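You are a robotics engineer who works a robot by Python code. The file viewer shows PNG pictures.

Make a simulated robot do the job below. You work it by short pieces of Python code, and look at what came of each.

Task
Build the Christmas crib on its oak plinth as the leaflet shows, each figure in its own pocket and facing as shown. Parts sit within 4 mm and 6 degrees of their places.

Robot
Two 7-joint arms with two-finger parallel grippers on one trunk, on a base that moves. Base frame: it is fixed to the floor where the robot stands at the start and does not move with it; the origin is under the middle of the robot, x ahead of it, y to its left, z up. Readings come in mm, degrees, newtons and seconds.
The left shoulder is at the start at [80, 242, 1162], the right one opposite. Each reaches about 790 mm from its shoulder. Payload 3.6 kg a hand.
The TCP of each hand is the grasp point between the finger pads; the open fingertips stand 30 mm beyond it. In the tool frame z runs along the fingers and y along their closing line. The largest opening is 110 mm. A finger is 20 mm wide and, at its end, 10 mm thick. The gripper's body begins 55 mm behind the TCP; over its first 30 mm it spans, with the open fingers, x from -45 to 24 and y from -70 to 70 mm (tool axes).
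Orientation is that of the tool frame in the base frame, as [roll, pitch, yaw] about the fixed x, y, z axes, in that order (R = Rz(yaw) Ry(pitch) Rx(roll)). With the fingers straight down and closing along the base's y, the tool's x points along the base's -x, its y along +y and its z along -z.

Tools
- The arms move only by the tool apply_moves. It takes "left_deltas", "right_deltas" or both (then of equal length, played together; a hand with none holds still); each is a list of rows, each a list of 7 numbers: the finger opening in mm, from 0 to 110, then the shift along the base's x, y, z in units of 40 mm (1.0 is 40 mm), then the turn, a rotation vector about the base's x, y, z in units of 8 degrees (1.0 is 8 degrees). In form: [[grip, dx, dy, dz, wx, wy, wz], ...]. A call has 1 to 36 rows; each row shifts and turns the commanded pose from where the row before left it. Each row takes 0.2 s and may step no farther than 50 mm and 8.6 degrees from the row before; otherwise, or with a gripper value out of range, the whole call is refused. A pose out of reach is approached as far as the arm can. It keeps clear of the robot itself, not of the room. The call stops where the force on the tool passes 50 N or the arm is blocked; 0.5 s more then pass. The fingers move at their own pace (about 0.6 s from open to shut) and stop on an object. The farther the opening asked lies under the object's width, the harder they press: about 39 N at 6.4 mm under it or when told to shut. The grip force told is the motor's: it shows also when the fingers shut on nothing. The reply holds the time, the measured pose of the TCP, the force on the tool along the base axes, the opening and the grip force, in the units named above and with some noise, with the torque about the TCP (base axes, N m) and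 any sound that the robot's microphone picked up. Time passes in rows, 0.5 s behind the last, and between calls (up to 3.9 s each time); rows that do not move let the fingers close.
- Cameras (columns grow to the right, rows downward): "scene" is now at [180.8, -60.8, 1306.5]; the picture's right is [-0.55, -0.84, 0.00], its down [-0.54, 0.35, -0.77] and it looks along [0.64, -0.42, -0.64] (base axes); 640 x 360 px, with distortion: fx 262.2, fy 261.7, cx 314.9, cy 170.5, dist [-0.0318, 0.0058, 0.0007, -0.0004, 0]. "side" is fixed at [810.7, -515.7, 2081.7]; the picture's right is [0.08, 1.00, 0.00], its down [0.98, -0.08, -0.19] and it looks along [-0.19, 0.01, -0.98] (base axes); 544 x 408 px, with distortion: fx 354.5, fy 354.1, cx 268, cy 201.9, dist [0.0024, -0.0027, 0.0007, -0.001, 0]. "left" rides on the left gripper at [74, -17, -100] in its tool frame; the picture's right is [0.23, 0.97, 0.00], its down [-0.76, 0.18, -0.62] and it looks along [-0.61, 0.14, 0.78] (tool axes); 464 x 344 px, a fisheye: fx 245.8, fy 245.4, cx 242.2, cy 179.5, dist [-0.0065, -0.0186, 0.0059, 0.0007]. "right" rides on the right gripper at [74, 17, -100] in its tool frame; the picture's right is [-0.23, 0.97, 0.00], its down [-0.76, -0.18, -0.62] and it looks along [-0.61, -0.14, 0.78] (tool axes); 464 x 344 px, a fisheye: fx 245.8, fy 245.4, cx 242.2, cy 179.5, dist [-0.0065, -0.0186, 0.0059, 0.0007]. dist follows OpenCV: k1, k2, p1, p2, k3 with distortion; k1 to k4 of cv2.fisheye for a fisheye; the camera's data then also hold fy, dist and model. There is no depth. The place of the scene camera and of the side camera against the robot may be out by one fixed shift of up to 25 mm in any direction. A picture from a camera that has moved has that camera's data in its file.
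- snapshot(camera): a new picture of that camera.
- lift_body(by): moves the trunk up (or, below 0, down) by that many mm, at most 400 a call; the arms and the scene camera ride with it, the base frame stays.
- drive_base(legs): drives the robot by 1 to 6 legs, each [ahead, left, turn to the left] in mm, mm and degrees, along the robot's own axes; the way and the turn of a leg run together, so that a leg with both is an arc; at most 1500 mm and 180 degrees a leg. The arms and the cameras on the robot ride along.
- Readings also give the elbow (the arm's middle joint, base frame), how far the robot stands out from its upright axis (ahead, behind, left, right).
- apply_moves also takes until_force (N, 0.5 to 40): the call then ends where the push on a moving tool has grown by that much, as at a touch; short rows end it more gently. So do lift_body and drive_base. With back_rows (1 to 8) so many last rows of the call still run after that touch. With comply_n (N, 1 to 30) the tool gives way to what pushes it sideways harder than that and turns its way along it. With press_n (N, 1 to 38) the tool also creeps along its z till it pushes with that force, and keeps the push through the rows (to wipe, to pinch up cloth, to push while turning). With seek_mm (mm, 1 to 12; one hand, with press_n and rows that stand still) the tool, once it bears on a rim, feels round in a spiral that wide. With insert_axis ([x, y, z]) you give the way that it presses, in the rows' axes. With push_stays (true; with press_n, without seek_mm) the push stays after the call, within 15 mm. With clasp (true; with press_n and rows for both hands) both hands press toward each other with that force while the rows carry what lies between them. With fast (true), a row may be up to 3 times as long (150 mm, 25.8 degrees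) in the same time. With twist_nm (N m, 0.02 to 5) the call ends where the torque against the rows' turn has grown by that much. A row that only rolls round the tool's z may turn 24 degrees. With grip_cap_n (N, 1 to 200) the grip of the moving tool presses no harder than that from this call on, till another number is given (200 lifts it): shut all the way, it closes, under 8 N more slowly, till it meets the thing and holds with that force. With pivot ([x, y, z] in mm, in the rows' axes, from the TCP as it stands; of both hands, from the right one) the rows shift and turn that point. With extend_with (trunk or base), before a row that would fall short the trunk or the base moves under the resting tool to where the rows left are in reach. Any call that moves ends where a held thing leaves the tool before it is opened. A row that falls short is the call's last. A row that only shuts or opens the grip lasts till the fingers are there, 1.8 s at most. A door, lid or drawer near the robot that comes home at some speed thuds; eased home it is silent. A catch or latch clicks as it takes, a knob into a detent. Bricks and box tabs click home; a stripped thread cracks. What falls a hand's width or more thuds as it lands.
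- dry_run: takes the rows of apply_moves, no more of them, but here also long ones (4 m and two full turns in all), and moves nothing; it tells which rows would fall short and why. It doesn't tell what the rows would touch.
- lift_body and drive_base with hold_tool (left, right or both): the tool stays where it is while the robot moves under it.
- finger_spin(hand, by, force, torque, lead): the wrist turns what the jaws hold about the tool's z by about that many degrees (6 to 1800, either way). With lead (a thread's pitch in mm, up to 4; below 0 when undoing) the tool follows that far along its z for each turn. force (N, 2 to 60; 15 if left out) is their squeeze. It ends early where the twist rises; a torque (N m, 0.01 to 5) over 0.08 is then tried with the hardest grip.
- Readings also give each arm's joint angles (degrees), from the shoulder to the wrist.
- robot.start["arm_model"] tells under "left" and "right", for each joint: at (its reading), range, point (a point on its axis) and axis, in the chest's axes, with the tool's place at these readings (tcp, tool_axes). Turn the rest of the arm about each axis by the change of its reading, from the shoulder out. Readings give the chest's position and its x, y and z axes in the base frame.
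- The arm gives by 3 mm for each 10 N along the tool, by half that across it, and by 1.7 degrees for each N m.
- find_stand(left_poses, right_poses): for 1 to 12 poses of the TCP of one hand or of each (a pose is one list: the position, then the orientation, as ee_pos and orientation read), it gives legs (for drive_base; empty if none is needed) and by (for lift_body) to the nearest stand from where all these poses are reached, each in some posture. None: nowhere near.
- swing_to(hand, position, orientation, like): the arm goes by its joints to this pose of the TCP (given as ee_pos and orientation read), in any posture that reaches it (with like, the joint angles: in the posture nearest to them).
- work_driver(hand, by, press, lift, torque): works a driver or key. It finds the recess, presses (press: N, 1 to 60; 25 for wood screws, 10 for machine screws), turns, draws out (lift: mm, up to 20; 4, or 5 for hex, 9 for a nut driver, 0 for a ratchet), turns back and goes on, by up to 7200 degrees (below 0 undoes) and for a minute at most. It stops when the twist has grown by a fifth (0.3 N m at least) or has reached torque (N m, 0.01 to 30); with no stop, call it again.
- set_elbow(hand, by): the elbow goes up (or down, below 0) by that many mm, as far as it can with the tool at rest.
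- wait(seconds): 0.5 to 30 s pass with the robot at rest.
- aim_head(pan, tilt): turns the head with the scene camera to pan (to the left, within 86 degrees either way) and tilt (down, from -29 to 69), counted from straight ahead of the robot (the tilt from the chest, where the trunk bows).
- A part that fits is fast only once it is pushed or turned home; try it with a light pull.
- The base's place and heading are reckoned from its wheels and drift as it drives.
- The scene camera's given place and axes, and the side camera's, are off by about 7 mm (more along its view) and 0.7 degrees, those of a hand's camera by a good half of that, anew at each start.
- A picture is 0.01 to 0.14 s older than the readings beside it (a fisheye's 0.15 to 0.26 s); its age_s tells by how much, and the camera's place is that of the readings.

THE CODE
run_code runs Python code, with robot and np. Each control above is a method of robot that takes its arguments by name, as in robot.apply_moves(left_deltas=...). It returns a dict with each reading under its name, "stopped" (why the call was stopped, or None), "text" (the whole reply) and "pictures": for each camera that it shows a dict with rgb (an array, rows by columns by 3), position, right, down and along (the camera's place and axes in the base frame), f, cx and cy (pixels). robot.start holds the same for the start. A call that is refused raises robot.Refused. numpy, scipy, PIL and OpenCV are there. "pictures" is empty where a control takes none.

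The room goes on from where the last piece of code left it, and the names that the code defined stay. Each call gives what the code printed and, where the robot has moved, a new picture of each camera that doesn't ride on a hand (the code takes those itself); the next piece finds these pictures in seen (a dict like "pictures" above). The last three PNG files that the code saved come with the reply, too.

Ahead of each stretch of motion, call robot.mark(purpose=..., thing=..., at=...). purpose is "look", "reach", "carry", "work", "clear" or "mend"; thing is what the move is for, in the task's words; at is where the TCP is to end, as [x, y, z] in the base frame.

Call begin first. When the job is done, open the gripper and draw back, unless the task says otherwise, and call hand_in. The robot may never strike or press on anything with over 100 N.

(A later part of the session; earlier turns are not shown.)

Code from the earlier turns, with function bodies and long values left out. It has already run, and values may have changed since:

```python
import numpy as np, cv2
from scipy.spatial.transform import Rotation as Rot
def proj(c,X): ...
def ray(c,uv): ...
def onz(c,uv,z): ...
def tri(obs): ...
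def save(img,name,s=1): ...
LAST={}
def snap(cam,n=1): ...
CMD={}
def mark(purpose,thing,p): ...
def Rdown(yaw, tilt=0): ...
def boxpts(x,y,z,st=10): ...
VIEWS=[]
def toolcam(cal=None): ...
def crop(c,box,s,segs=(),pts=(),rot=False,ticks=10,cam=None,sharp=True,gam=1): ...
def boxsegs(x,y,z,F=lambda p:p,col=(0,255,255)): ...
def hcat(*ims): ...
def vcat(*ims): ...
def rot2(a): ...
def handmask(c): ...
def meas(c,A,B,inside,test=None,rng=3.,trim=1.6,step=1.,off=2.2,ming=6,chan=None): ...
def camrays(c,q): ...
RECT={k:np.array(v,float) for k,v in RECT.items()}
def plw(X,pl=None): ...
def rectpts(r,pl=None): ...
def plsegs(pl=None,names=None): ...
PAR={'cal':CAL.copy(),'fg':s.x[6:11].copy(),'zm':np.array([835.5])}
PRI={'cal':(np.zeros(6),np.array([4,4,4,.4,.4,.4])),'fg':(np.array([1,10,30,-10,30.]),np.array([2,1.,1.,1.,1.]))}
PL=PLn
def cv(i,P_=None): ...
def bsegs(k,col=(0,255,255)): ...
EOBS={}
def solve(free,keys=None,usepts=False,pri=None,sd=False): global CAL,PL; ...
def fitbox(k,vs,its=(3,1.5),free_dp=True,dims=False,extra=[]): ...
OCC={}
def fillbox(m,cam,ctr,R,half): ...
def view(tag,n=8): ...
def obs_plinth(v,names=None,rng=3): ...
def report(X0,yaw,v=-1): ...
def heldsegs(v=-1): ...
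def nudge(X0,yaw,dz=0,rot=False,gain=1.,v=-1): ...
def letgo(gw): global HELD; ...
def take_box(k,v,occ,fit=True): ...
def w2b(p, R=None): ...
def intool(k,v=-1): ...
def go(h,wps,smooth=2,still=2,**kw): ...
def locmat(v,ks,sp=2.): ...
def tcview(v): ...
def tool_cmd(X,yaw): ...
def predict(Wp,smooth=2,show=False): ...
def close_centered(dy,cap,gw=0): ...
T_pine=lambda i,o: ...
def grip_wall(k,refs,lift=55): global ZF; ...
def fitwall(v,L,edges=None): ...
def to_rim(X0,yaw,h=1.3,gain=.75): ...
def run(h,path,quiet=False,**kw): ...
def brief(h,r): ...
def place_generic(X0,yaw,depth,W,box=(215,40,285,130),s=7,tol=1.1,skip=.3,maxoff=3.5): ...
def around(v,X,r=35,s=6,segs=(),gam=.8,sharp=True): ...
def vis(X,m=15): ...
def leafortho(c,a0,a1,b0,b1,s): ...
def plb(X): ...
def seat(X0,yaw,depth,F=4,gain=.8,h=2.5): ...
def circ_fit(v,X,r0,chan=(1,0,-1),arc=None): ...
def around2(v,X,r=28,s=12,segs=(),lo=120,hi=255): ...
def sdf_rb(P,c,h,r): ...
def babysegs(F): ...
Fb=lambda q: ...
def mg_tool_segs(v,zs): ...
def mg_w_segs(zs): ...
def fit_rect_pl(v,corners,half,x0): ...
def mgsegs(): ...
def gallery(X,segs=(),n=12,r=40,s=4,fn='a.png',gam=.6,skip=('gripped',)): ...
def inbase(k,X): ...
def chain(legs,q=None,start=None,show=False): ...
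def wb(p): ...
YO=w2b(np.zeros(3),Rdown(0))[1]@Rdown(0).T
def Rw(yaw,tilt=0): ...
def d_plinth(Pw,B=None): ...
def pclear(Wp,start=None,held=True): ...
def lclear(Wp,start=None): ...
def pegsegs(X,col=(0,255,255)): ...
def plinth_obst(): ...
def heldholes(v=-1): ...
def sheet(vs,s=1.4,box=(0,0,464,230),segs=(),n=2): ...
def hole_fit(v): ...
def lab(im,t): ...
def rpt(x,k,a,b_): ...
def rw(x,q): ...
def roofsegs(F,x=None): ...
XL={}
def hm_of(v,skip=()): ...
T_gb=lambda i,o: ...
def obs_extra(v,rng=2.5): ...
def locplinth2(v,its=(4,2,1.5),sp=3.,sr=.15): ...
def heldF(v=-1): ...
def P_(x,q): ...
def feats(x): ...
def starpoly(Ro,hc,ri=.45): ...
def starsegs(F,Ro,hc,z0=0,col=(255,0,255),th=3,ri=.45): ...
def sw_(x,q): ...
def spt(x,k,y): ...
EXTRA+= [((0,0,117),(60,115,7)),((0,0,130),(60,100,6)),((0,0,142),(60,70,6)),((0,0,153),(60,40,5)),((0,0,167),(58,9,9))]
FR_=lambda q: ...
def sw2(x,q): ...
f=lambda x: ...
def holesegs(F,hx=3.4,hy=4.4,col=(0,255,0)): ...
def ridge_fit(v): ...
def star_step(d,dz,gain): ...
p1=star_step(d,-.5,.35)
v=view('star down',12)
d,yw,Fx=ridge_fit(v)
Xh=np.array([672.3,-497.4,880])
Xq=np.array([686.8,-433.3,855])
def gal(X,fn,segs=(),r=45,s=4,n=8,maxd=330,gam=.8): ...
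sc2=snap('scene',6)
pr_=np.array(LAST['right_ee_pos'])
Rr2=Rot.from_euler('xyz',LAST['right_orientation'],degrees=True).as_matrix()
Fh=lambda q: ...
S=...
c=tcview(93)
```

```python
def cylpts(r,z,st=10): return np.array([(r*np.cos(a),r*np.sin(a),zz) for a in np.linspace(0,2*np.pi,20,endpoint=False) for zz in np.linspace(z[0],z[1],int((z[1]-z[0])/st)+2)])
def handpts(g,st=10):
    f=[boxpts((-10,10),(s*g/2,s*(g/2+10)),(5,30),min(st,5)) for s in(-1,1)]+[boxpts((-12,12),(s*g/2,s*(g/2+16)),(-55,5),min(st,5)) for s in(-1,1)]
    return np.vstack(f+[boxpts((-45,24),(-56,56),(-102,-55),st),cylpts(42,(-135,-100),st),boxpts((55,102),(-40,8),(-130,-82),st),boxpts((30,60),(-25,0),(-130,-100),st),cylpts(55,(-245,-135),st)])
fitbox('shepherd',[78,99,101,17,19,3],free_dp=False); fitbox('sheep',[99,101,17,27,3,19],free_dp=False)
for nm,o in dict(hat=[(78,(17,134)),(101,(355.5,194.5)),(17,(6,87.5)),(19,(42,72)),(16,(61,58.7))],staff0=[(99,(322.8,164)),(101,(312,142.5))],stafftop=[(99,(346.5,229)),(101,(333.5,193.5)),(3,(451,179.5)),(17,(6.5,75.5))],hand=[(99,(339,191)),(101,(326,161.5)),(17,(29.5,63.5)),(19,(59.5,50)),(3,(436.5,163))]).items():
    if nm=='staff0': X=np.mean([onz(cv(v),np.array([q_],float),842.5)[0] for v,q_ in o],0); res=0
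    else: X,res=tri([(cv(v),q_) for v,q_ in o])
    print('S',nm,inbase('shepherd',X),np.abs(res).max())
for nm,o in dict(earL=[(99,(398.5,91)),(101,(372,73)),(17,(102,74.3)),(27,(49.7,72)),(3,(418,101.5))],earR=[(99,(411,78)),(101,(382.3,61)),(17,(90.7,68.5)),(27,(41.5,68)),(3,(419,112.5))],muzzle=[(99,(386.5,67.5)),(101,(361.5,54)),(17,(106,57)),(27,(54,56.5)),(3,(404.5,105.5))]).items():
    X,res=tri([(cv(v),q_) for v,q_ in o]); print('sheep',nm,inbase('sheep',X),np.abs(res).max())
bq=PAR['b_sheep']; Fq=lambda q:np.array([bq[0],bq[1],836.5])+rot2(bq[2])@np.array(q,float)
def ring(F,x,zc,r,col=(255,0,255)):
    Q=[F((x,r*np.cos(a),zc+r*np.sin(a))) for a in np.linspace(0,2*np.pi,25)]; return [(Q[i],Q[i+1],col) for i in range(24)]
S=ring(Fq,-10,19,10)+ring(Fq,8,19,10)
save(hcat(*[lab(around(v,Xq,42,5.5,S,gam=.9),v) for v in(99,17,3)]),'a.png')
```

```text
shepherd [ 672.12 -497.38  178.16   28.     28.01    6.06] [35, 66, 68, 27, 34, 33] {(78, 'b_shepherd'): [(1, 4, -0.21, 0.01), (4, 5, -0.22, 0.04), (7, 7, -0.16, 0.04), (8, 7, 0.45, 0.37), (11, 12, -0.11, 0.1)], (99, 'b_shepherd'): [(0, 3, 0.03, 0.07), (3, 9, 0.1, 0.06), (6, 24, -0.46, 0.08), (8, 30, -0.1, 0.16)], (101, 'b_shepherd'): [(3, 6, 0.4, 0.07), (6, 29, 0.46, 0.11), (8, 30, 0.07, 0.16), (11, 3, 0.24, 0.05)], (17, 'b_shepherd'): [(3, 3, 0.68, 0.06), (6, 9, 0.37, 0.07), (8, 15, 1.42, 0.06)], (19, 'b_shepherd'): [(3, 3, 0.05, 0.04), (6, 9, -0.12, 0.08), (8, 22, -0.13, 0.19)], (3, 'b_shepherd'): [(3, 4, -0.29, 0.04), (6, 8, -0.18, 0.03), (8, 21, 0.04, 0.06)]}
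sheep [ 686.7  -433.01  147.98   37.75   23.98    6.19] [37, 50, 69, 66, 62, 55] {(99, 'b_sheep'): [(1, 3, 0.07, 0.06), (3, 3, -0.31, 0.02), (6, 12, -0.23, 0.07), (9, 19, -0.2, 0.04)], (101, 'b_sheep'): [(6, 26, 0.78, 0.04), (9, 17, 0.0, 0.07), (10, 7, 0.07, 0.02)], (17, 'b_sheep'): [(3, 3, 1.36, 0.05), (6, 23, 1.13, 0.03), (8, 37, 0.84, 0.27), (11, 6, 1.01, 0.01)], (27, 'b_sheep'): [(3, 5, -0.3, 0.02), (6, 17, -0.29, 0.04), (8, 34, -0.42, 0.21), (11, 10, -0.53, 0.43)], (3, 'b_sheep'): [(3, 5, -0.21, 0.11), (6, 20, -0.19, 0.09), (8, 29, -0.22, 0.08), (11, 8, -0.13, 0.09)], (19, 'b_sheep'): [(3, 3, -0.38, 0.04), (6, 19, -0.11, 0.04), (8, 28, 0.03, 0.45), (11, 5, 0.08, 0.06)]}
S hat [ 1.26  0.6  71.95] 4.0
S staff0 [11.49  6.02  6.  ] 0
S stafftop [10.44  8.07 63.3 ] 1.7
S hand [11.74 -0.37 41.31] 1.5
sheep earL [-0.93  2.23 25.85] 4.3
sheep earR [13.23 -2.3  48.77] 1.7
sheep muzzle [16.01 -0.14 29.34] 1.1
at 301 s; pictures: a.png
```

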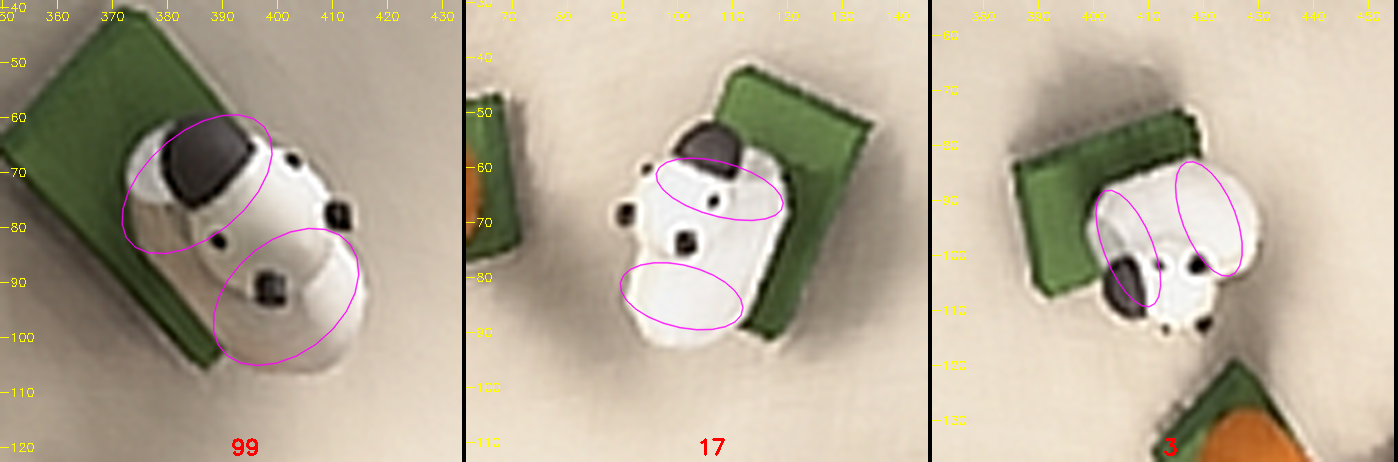

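```python
EXTRA.append(((0,0,200),(3,20,24)))
p0=CMD['left'][0]; bh=PAR['b_shepherd']
Rg=Rdown(bh[2]-360,-10); hp,hR=w2b(np.array([bh[0],bh[1],836.5+41])-22*Rg[:,2],Rg); print(hp)
toH=[dict(p=p0+rot2(PL[3])@[0,20,8],v=16,g=24),dict(p=p0+rot2(PL[3])@[0,55,14],v=28),dict(p=plb([-15,170,205]),R=Rw(-120,-3),g=32,v=42),dict(p=hp+[8,-45,85],R=hR,g=42,v=42),dict(p=hp+[0,0,55],v=30),dict(p=hp,v=17)]
Rp=Rdown(-184.3,-10); pp_=wb(plw(np.array([-85.3,130,41+5.]))-22*Rp[:,2]); Rp=YO@Rp
Hpl=[dict(p=hp+[0,0,22],v=16),dict(p=hp+[-5,-40,55],v=35),dict(p=pp_+[-4,60,55],R=Rp,v=42),dict(p=pp_+[0,0,30],v=25),dict(p=pp_,v=12)]
qp=wb(Fq((-2,0,39))); qR=Rw(bq[2]-360)
toQ=[dict(p=pp_+[-2,0,35],v=20,g=32),dict(p=pp_+[-2,45,62],v=32),dict(p=qp+[-5,-50,80],R=qR,g=38,v=45),dict(p=qp+[0,0,45],v=30),dict(p=qp,v=17)]
qq_=plb([-127,87,44])
Qpl=[dict(p=qp+[0,0,22],v=16),dict(p=qp+[-10,-40,60],v=35),dict(p=plb([-128,260,120]),R=Rw(-110),v=42),dict(p=plb([-133,150,110]),R=Rw(-94.3),v=40),dict(p=plb([-131,92,90]),v=30),dict(p=qq_+[0,0,22],v=22),dict(p=qq_,v=12)]
chain([('toH',toH),('Hpl',Hpl),('toQ',toQ),('Qpl',Qpl)])
pclear(toH,start=(p0,CMD['left'][1],22),held=False)
pclear(Hpl+[dict(p=pp_-[0,0,10])],start=(hp,hR,20),held=False); lclear(Hpl,start=(hp,hR,20))
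E_=list(EXTRA); EXTRA.append(((-85.3,130,35),(13,13,35)))
pclear(toQ,start=(pp_-[0,0,10],Rp,32),held=False)
pclear(Qpl+[dict(p=qq_-[0,0,10])],start=(qp,qR,20),held=False); lclear(Qpl,start=(qp,qR,20)); EXTRA=E_
```

```text
[ 668.35 -495.72  899.17]
toH: rows 21 arm-leaf 221 hand-leaf 168 low elbow [ 415. -387.  930.] miss 0.0 J7 -81..23 end [ -25.   21.   76.  127.  117. -162.  -81.] [ 415. -387.  930.]
Hpl: rows 14 arm-leaf 131 hand-leaf 75 low elbow [ 417. -383.  935.] miss 0.0 J7 -80..-48 end [ -17.   69.   27.  123.  105. -121.  -53.] [ 607. -452. 1064.]
toQ: rows 15 arm-leaf 132 hand-leaf 76 low elbow [ 430. -371.  950.] miss 0.0 J7 -122..-47 end [ -28.   25.   81.  110.  121. -162. -122.] [ 430. -371.  950.]
Qpl: rows 26 arm-leaf 116 hand-leaf 60 low elbow [ 431. -368.  954.] miss 0.0 J7 -121..37 end [-64.  92.  56. 118. 108. -88.  32.] [ 644. -504. 1161.]
  clearance hand [6, 7, 11, 37, 51, 53, 61, 69, 81, 95, 111, 126, 144, 164, 181, 198, 208, 209, 208, 208, 208]
  clearance hand [208, 206, 193, 167, 134, 99, 72, 46, 26, 20, 16, 15, 15, 15]
  leaflet [259, 257, 242, 214, 181, 148, 119, 102, 92, 84, 79, 77, 76, 75] worst (75, [-52, 17, -198]) end (75, [-52, 17, -198])
  clearance hand [3, 3, 0, 12, 24, 52, 89, 129, 169, 202, 223, 237, 242, 240, 238, 238]
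  clearance hand [238, 237, 227, 212, 202, 193, 187, 179, 169, 157, 146, 138, 131, 124, 115, 108, 94, 64, 30, 16, 14, 14, 12, 11, 11, 11]
  leaflet [338, 336, 323, 303, 288, 272, 257, 243, 231, 221, 212, 206, 201, 191, 179, 169, 153, 121, 86, 67, 62, 59, 60, 61, 61, 61] worst (59, [0, -55, -159]) end (61, [0, -55, -198])
at 301 s; pictures: none, as the robot has not moved
```

```python
mark('clear','star',toH[1]['p'])
letgo(22)
OCC['star']=[(np.array([0,0,200.]),np.eye(3),np.array([4,21,25.]))]
v=view('star released',8); vJ=v
mark('reach','shepherd',hp)
r=go('left',toH)
v=view('at shepherd'); locmat(v,['sheep','shepherd']); fitbox('shepherd',[v]); intool('shepherd')
save(hcat(crop(cv(v),(60,0,400,230),3,bsegs('shepherd')+bsegs('sheep'),ticks=20),crop(cv(vJ),(205,90,285,190),6.9,[],gam=.7)),'a.png')
```

```text
t=301.9 stop=None p=[ 743.3 -877.4 1071. ] err=[ 0.2   1.52 -0.1 ] rerr=[-0.19  0.21  0.23] F=[0.17, -0.07, 0.43] tq=[-0.01, -0.03, 0.03] w=21.4 gf=0.0
   q [-49.5, 113.9, 62.4, 75.0, 140.0, -115.4, 19.9] elb [642.2, -605.8, 1231.1]
view 106 star released
t=306.6 stop=None p=[ 667.8 -496.   898. ] err=[-0.55 -0.28 -1.17] rerr=[ 0.1  0.2 -0. ] F=[0.01, -0.16, 0.06] tq=[0.0, 0.0, -0.03] w=41.9 gf=0.1
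   q [-36.6, 24.4, 73.5, 127.3, 105.9, -139.0, -91.4] elb [417.8, -347.6, 970.0]
view 107 at shepherd
  locmat 107 [50, 54] [-0.27  0.53 -0.8  -0.02  0.    0.07] sd [0.15 0.14 0.21]
shepherd [ 672.14 -497.47  178.51   28.     28.      6.05] [59] {(107, 'b_shepherd'): [(2, 14, 0.1, 0.16), (7, 4, -0.11, 0.15), (8, 28, -0.09, 0.16), (11, 13, 0.11, 0.11)]}
  underside in tool [-5.97  0.69 60.77] rot [ 0.06 -9.79  0.25] tcp [ 667.7  -496.73  897.42]
at 307 s; pictures: scene, side, a.png
```

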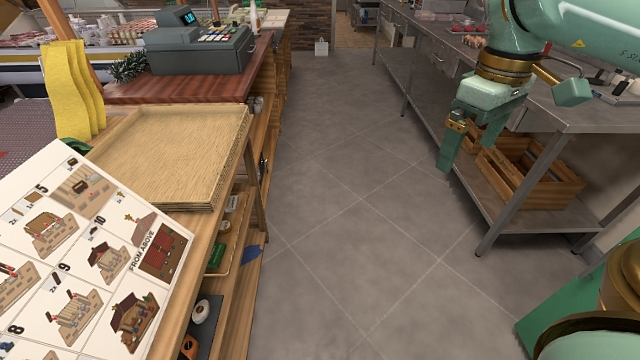

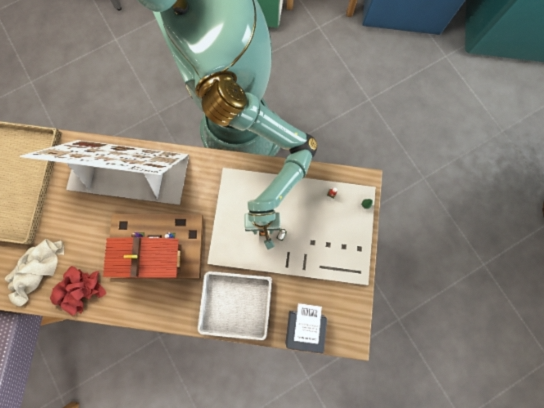

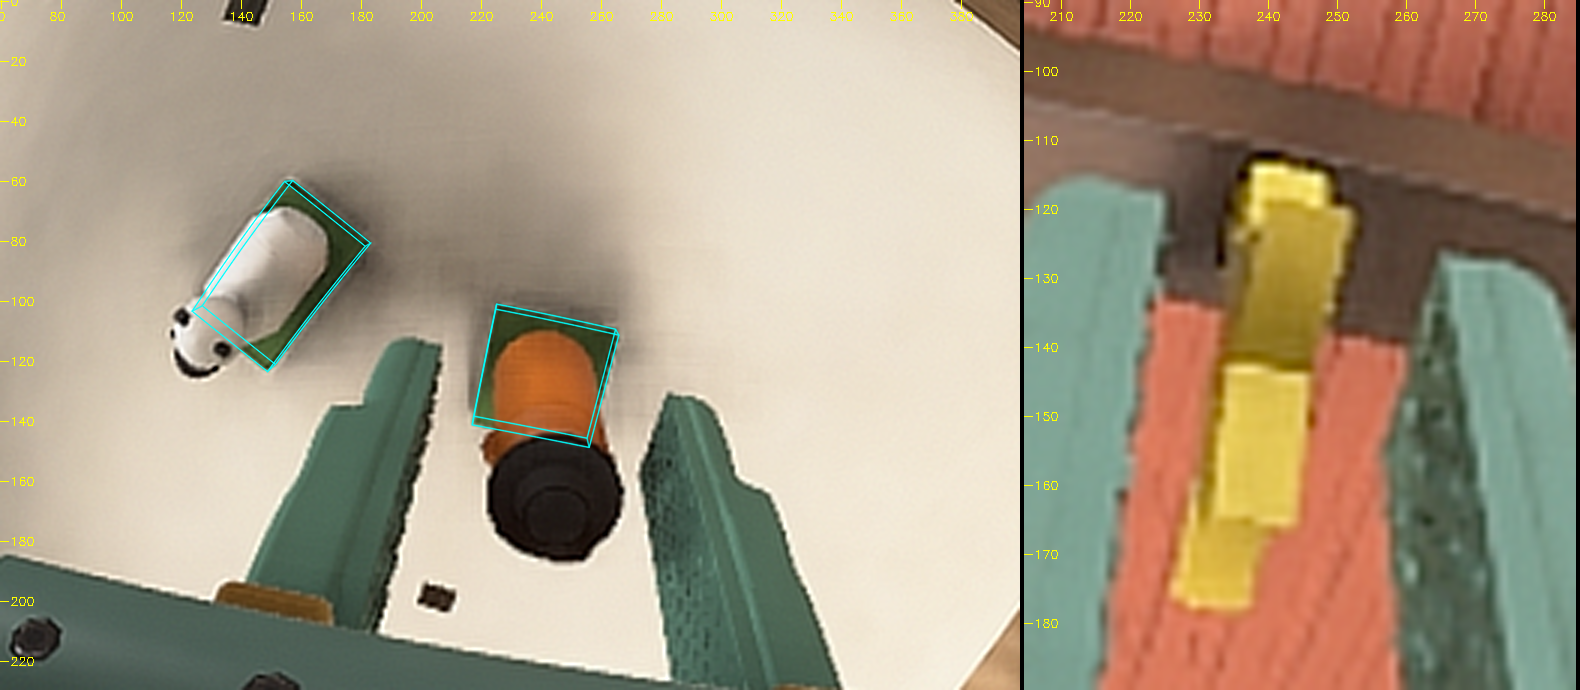

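```python
r=close_centered(0.6,20)
v=view('shepherd gripped'); locmat(v,['sheep'])
PAR['b_shepherd'][3:6]=[27.85,27.85,6]
take_box('shepherd',v,[([0,0,3],[15,15,4]),([0,0,38],[14,13,37])])
save(hcat(crop(cv(v),(200,88,290,198),7,heldsegs(),gam=.7),crop(cv(v),(200,88,290,198),7,[],gam=.7)),'a.png')
```

```text
t=308.4 stop=None p=[ 668.1 -497.2  898.6] err=[-0.23 -0.88 -0.57] rerr=[0.2  0.19 0.01] F=[-0.1, 0.47, 0.73] tq=[0.03, -0.01, 0.0] w=20.3 gf=18.5
   q [-36.6, 24.6, 73.3, 127.4, 105.8, -138.9, -91.2] elb [415.6, -341.9, 973.8]
view 108 shepherd gripped
  locmat 108 [51] [ 0.16  0.67 -1.04 -0.01 -0.01  0.16] sd [0.29 0.22 0.48]
shepherd [ 672.48 -498.16  179.47   27.85   27.86    6.  ] [43] {(108, 'b_shepherd'): [(2, 15, -0.01, 0.25), (9, 13, 0.13, 0.16), (11, 15, -0.1, 0.12)]}
held shepherd [-5.87  0.18 61.03] [ 0.15 -9.79  1.12]
at 308 s; pictures: scene, side, a.png
```

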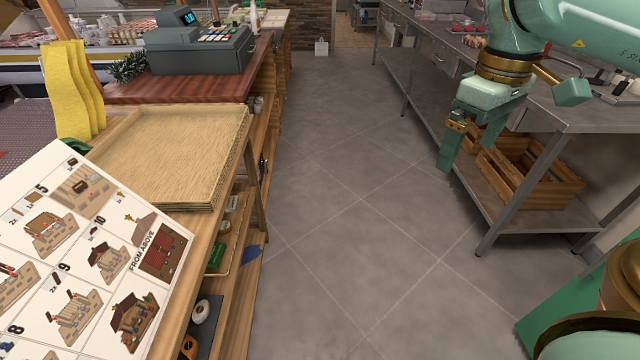

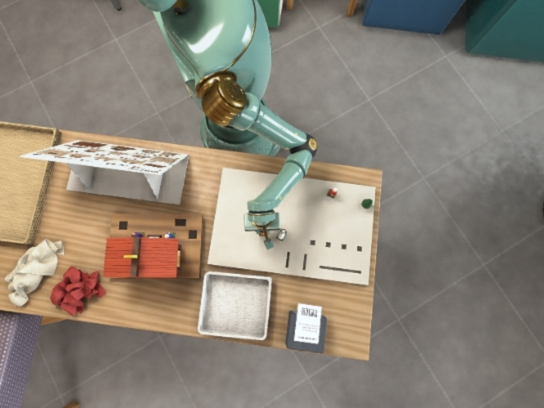

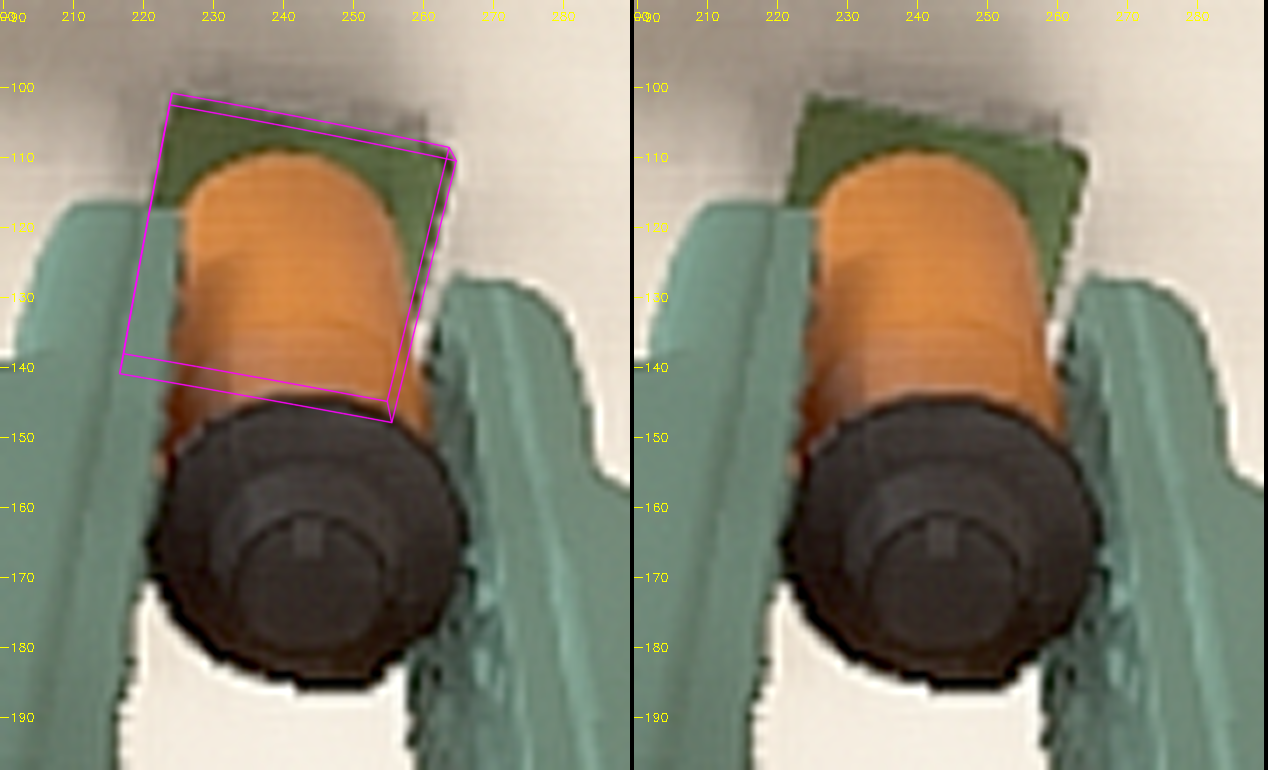

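```python
X0=[-85.3,130]; pt,Rt=tool_cmd([*X0,6],180); p0=CMD['left'][0]
W=[dict(p=p0+[0,0,20],v=16),dict(p=p0+[-5,-40,50],v=35),dict(p=pt+[-4,55,42],R=Rt,v=42),dict(p=pt+[0,0,24],v=25),dict(p=pt,v=12)]
o=predict(W); pclear(W)
mark('carry','shepherd',pt-[0,0,11])
r=go('left',W)
v=view('shepherd over pocket'); locplinth2(v); X,e=report(X0,180)
save(hcat(crop(cv(v),(60,0,440,230),3,plsegs()+heldsegs(),gam=.7,ticks=20),crop(cv(v),(210,82,280,152),9,plsegs()+heldsegs(),gam=.7)),'a.png')
```

```text
predict: arm-leaflet 131 hand-leaflet 75 lowest elbow 976 miss 0.0 end q [ -39.   79.   39.  123.  102. -105.  -57.] [ 623. -453. 1123.]
  clearance hand [207, 204, 189, 161, 125, 89, 60, 40, 25, 20, 16, 16, 16]
  clearance part [253, 248, 231, 199, 161, 121, 82, 50, 27, 16, 21, 29, 31]
t=311.5 stop=None p=[ 658.7 -742.1  912.2] err=[-2.27  0.8  -0.26] rerr=[0.35 0.05 0.43] F=[0.15, -0.22, -0.41] tq=[0.02, 0.02, -0.01] w=20.3 gf=18.1
   q [-37.6, 78.7, 38.2, 122.7, 102.0, -105.2, -56.6] elb [621.5, -452.3, 1126.4]
view 109 shepherd over pocket
  loc n=(3, 0) dp-prior [ 0.   -0.   -0.    0.   -0.    0.03] sd [0.59 2.99 2.96 0.15 0.15 0.3 ]
  part off by [-1.94  0.41  5.46] rot [0.32 0.1  0.5 ]
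at 312 s; pictures: scene, side, a.png
```

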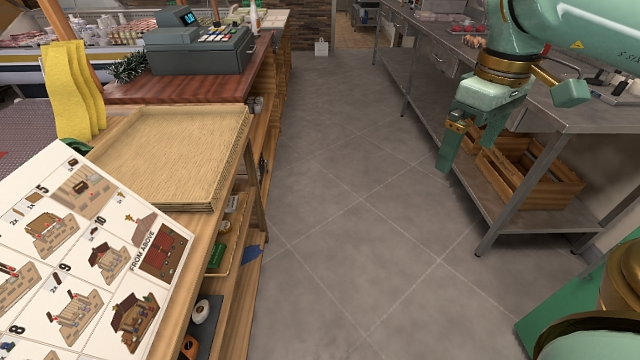

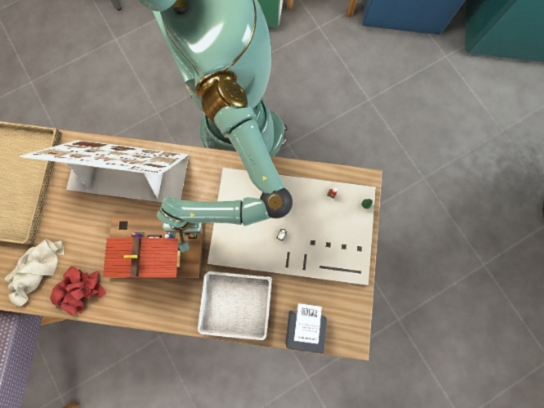

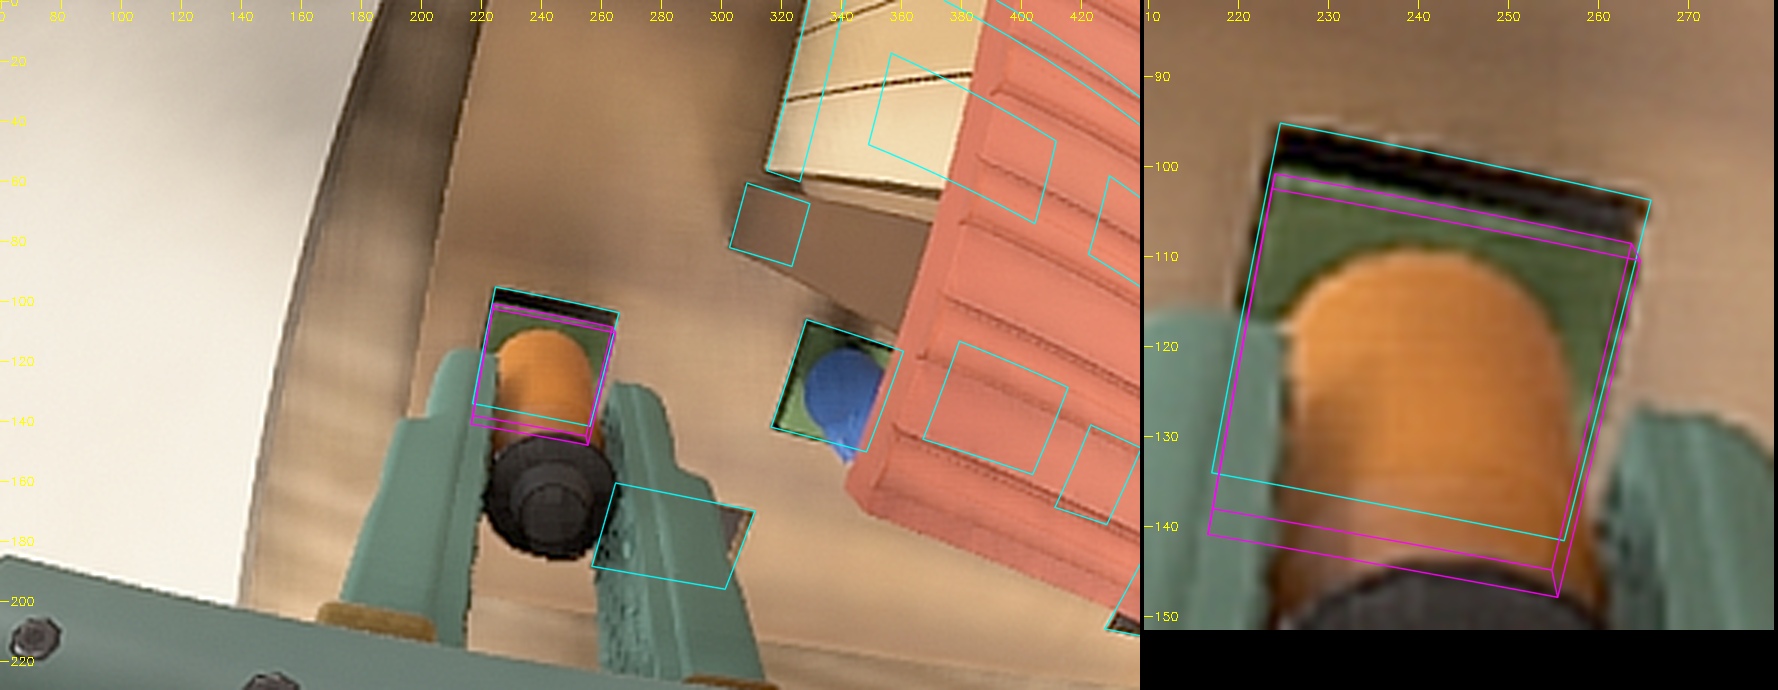

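```python
def loc_own(v,key,extra=(),sz=1.):
    m=PRI[f'dp{v}'][0]; keys=[(v,'r_'+key)]
    for rg in(2.5,1.5):
        obs_plinth(v,rng=rg); obs_extra(v,rg)
        c=cv(v); mk=np.zeros((344,464),np.uint8); H=VIEWS[v]['held']
        fillbox(mk,toolcam(),H['t']+H['R']@[0,0,H['half'][2]],H['R'],H['half']-[.3,.3,0])
        for bx in H['occ'][1:]: fillbox(mk,toolcam(),*bx)
        c['hm']=handmask(VIEWS[v])|mk.astype(bool)
        Q=rectpts(RECT[key]); L=[]
        for i in range(4):
            q=meas(c,Q[i],Q[(i+1)%4],Q.mean(0),lambda i_,o:o[0]>o[1]*1.08 and o[0]>1.5*i_[0],rng=rg,off=1.5,ming=8,chan=[1,1,1])
            if len(q)>=3: L.append((i,camrays(c,q)))
        EOBS[(v,'r_'+key)]=L
        S=solve([f'dp{v}'],[(v,'r_'+k) for k in RECT]+[(v,'r_x'+k) for k in XL],pri={f'dp{v}':(m,np.array([2,2,sz,.12,.12,.3]))},sd=True)
    print('  own',[(i,len(r_)) for i,r_ in L],'dp-prior',PAR[f'dp{v}']-m,'sd',S[f'dp{v}'][:3])
loc_own(v,'shepherd'); X,e=report(X0,180)
w=nudge(X0,180,1.5-X[2],rot=True,gain=.65); w['v']=6
r=go('left',[w],smooth=1)
v=view('shepherd at rim'); loc_own(v,'shepherd'); X,e=report(X0,180)
save(hcat(crop(cv(v),(210,82,280,152),9,plsegs()+heldsegs(),gam=.7),crop(cv(v),(210,82,280,152),9,[],gam=.7)),'a.png')
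```

```text
own [(0, 3), (1, 40), (2, 19)] dp-prior [-0.49 -0.67 -2.59  0.01  0.    0.03] sd [0.17 0.17 0.36]
  part off by [-2.39 -0.28  2.87] rot [0.33 0.11 0.5 ]
t=312.4 stop=None p=[ 660.4 -742.9  910.3] err=[-2.14 -0.07 -0.79] rerr=[0.25 0.06 0.24] F=[0.17, -0.41, -0.25] tq=[0.0, 0.0, 0.03] w=20.3 gf=18.6
   q [-37.5, 78.5, 38.0, 122.5, 101.8, -105.0, -57.5] elb [622.4, -451.9, 1120.6]
view 110 shepherd at rim
  own [(1, 40), (2, 17)] dp-prior [-0.51 -0.33  0.02 -0.    0.   -0.03] sd [0.24 0.18 1.  ]
  part off by [-0.78  0.03  4.49] rot [ 0.28  0.07 -0.09]
at 312 s; pictures: scene, side, a.png
```

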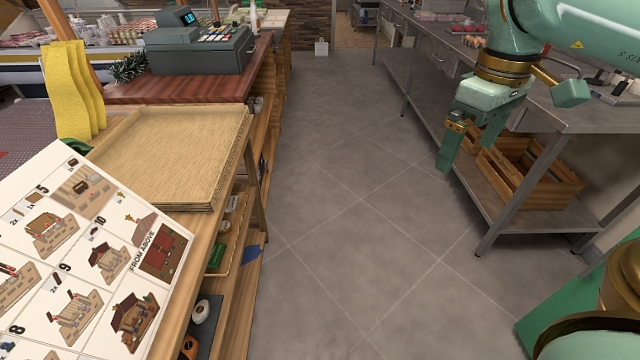

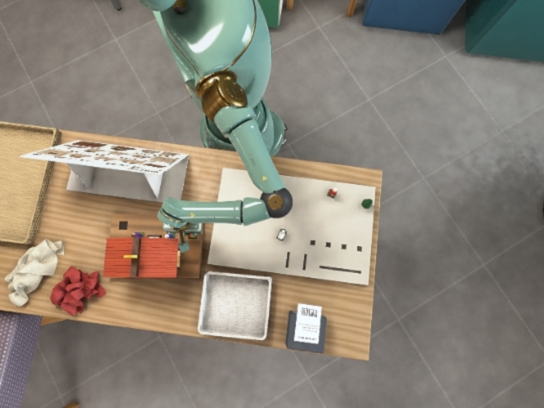

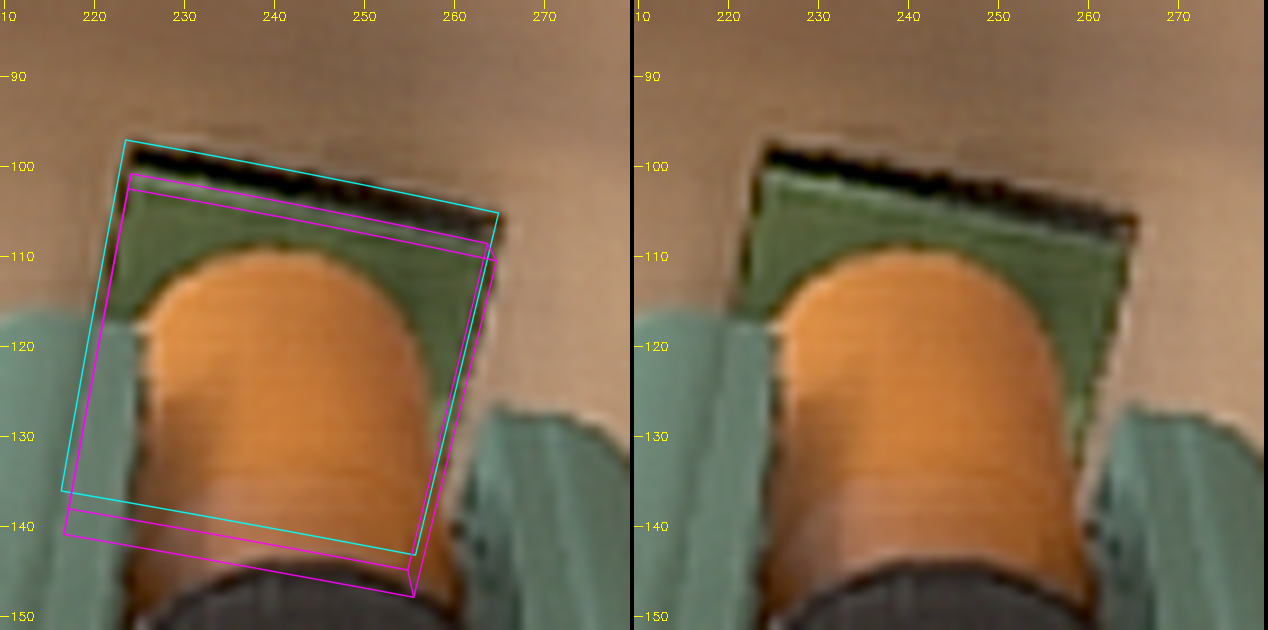

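```python
w=nudge(X0,180,-1.2,gain=.85); p1=w['p']
r=go('left',[dict(p=p1,v=1.5),dict(p=p1+[0,0,-6],v=2),dict(p=p1+[0,0,-13],v=2.5)],smooth=0,until_force=3)
v=view('shepherd down'); loc_own(v,'shepherd'); X,e=report(X0,180)
save(hcat(crop(cv(v),(210,82,280,152),9,plsegs()+heldsegs(),gam=.7),crop(cv(v),(210,82,280,152),9,[],gam=.7)),'a.png')
```

```text
t=314.2 stop=stopped in row 7 (left hand): the force on the tool changed by as much as was asked; the commanded pose now lies on the row's line, as far along as th p=[ 663.  -743.8  902.1] err=[-0.2  -0.9   5.21] rerr=[0.35 0.05 0.25] F=[-0.4, 1.5, 1.0] tq=[0.03, -0.01, 0.02] w=20.3 gf=18.6
   q [-37.4, 79.0, 36.1, 121.7, 99.9, -102.6, -58.4] elb [622.4, -454.9, 1120.5]
view 111 shepherd down
  own [(2, 13)] dp-prior [-1.32 -0.54 -1.41  0.01 -0.   -0.13] sd [0.39 0.15 0.31]
  part off by [ 0.59 -0.22 -5.88] rot [ 0.36  0.13 -0.25]
at 314 s; pictures: scene, side, a.png
```

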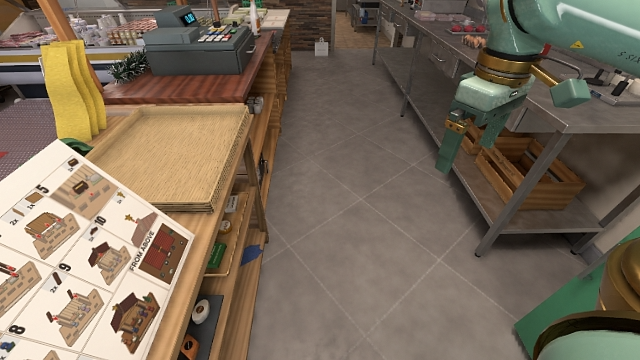

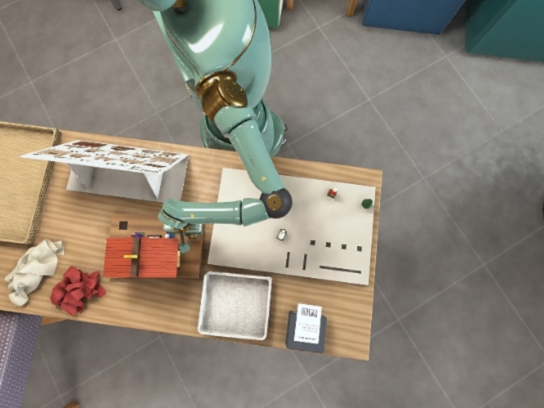

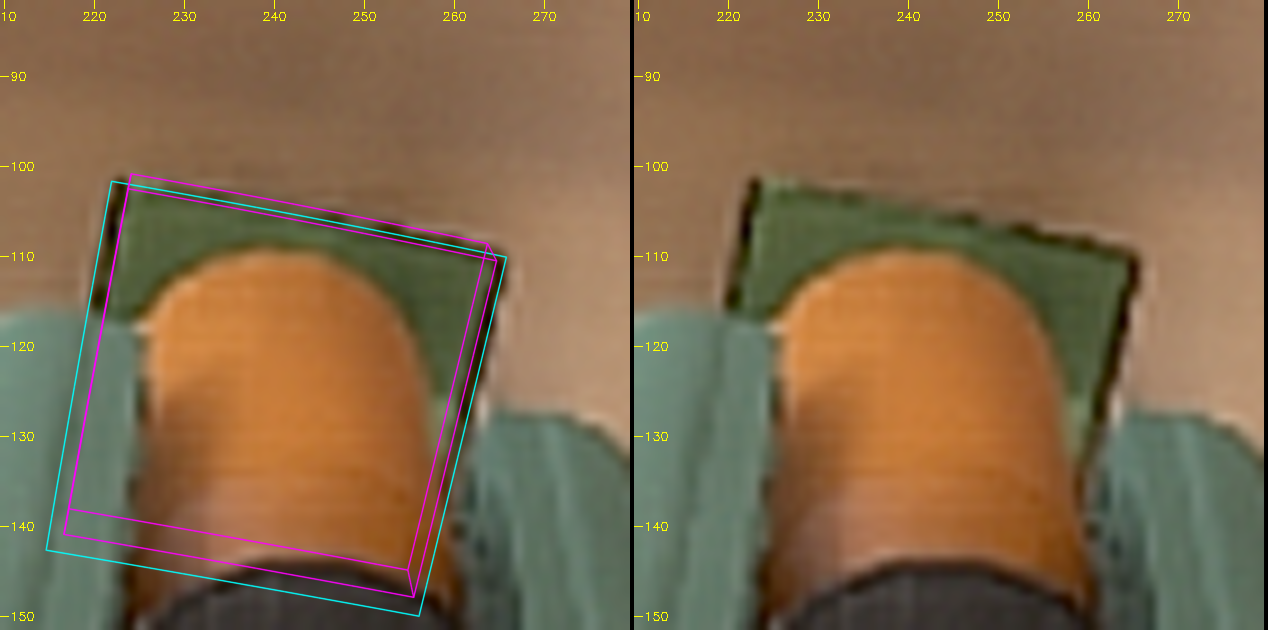

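```python
p0=CMD['left'][0]
OCC['shepherd']=[(np.array([-85.3,130,34.]),np.eye(3),np.array([14,13,36.]))]; EXTRA.append(((-85.3,130,34),(13,12,35)))
toQ=[dict(p=p0+[-4,0,25],v=18,g=32),dict(p=p0+[-8,2,54],v=25),dict(p=p0+[-6,50,68],v=35),dict(p=qp+[-5,-50,85],R=qR,g=38,v=45),dict(p=qp+[0,0,48],v=30),dict(p=qp,v=17)]
o=predict(toQ); pclear(toQ,start=(p0,CMD['left'][1],32),held=False); lclear(toQ)
mark('clear','shepherd',toQ[1]['p'])
letgo(32)
v=view('shepherd released',8); vJ=v
mark('reach','sheep',qp)
r=go('left',toQ)
v=view('at sheep'); locmat(v,['sheep','sockD','sockC','king']); fitbox('sheep',[v]); intool('sheep')
save(hcat(crop(cv(v),(0,0,464,230),2.4,bsegs('sheep')+bsegs('sockD')+bsegs('sockC')+bsegs('king'),ticks=20),crop(cv(vJ),(205,90,285,190),5.5,[],gam=.7)),'a.png')
```

```text
predict: arm-leaflet 131 hand-leaflet 76 lowest elbow 951 miss 0.0 end q [ -28.   25.   80.  110.  120. -162. -122.] [ 430. -371.  951.]
  clearance hand [4, 4, 2, 12, 24, 55, 94, 135, 176, 208, 229, 241, 244, 241, 240, 239]
  leaflet [76, 76, 77, 84, 98, 123, 162, 205, 251, 288, 314, 332, 338, 338, 338, 338] worst (76, [-52, 17, -206]) end (338, [0, 55, -214])
t=314.8 stop=None p=[ 663.2 -744.2  901.7] err=[ 0.  -1.3 -0.4] rerr=[0.35 0.05 0.25] F=[-0.08, 0.15, 0.5] tq=[-0.02, 0.0, -0.01] w=32.2 gf=0.0
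   q [-37.4, 79.2, 36.0, 121.6, 100.0, -102.5, -58.4] elb [623.5, -455.7, 1123.2]
view 112 shepherd released
t=318.5 stop=None p=[ 686.7 -432.9  876.2] err=[-1.56 -0.42  0.7 ] rerr=[ 0.45 -0.04  0.26] F=[-0.08, 0.13, 0.25] tq=[0.02, 0.02, 0.02] w=38.2 gf=0.0
   q [-40.2, 27.1, 76.4, 110.1, 110.0, -137.8, -133.7] elb [427.1, -333.8, 992.8]
view 113 at sheep
  locmat 113 [103, 68, 51, 0] [ 0.58  0.19  0.25  0.11 -0.13  0.3 ] sd [0.2  0.08 0.32]
sheep [ 686.6  -432.94  148.31   37.77   23.98    6.21] [102] {(113, 'b_sheep'): [(2, 38, -0.24, 0.15), (4, 3, 0.02, 0.09), (7, 7, 0.59, 0.16), (8, 51, 0.1, 0.2), (11, 3, -0.14, 0.09)]}
  underside in tool [-1.23  0.34 39.31] rot [ 0.55  0.14 -0.24] tcp [ 687.71 -433.66  875.82]
at 319 s; pictures: scene, side, a.png
```

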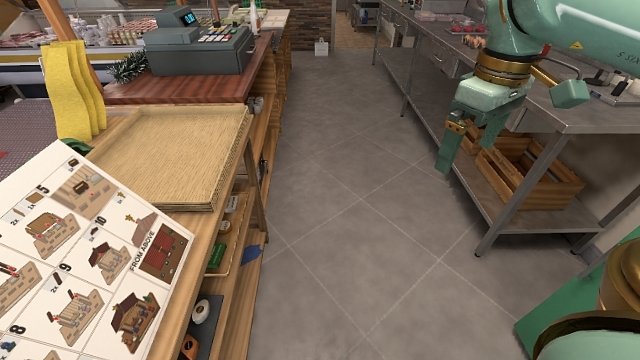

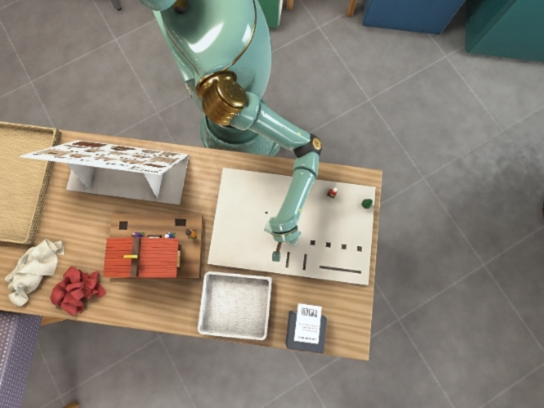

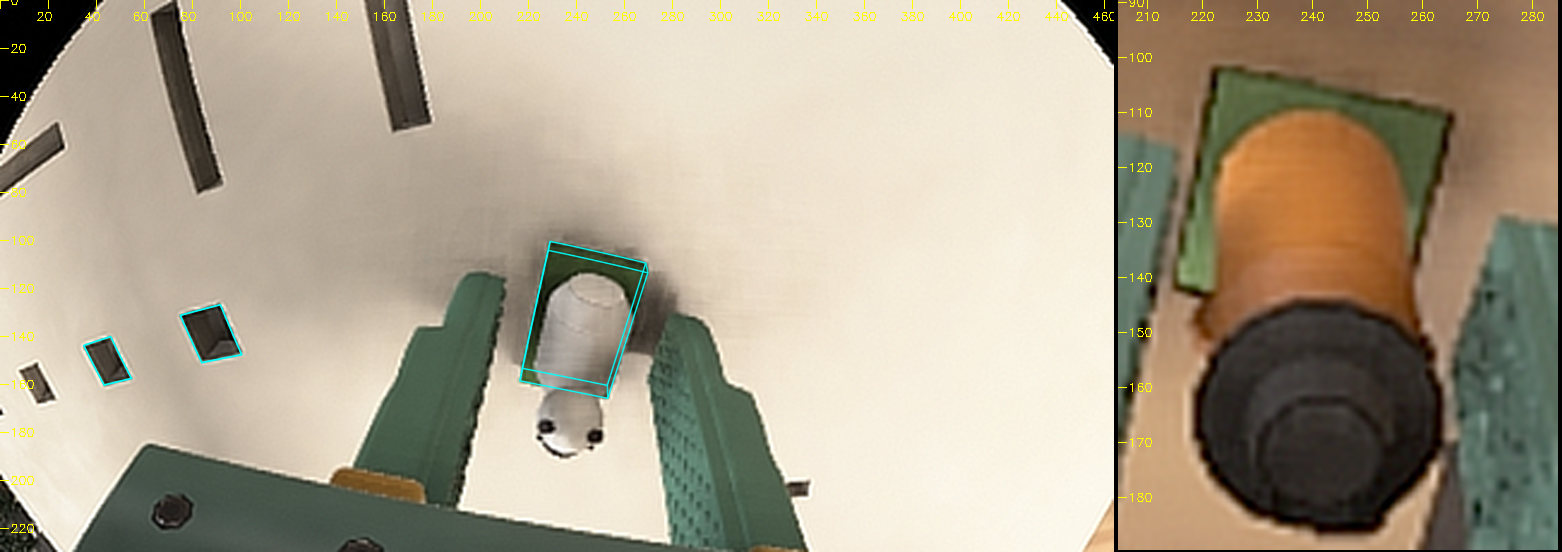

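```python
r=close_centered(0.3,20)
v=view('sheep gripped'); locmat(v,['sockD','sockC'])
PAR['b_sheep'][3:6]=[37.8,23.9,6]
take_box('sheep',v,[([0,0,3],[20,13,4]),([1,0,23],[19,11,17])])
save(hcat(crop(cv(v),(200,88,290,198),7,heldsegs(),gam=.7),crop(cv(v),(200,88,290,198),7,[],gam=.7)),'a.png')
X0=[-127,85]; pt,Rt=tool_cmd([*X0,6],-90); p0=CMD['left'][0]; print(pt)
W=[dict(p=p0+[0,0,20],v=16),dict(p=p0+[-10,-35,55],v=35),dict(p=plb([-128,260,118]),R=Rw(-108),v=42),dict(p=plb([-135,150,112]),R=Rt,v=40),dict(p=plb([-133,90,92]),v=30),dict(p=pt+[-1.5,0,22],v=22),dict(p=pt,v=12)]
o=predict(W); pclear(W+[dict(p=pt-[0,0,11])]); lclear(W)
```

```text
t=319.8 stop=None p=[ 687.6 -432.5  874.1] err=[-0.66 -0.02 -1.4 ] rerr=[ 0.45 -0.04  0.26] F=[-0.21, 0.11, 0.48] tq=[0.0, 0.01, -0.03] w=17.7 gf=19.1
   q [-40.3, 27.2, 76.4, 110.2, 110.0, -137.8, -133.5] elb [427.1, -333.8, 992.8]
view 114 sheep gripped
  locmat 114 [68, 51] [-0.7   0.32  1.77  0.01  0.01 -0.03] sd [0.32 0.45 0.61]
sheep [ 685.73 -432.44  147.99   37.8    23.92    6.  ] [64] {(114, 'b_sheep'): [(2, 38, 0.01, 0.17), (8, 15, 0.3, 0.2), (11, 11, -0.29, 0.16)]}
held sheep [-1.11  0.28 39.42] [ 0.41  0.21 -0.22]
[ 620.8  -783.86  890.73]
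  predict: arm-leaflet 115 hand-leaflet 58 lowest elbow 998 miss 0.0 end q [-64.  93.  55. 118. 108. -88.  33.] [ 645. -509. 1167.]
  clearance hand [240, 237, 227, 213, 203, 195, 188, 179, 168, 156, 145, 137, 130, 122, 114, 107, 93, 63, 30, 20, 17, 15, 12, 11, 10, 10]
  clearance part [279, 275, 261, 243, 231, 222, 213, 202, 189, 175, 163, 150, 138, 127, 116, 105, 85, 54, 26, 23, 23, 22, 22, 21, 21, 21]
  leaflet [338, 335, 320, 302, 289, 272, 257, 244, 232, 222, 214, 208, 201, 190, 179, 169, 151, 118, 83, 65, 60, 58, 59, 61, 62, 62] worst (58, [0, -55, -151]) end (62, [0, -55, -198])
at 320 s; pictures: scene, side, a.png
```

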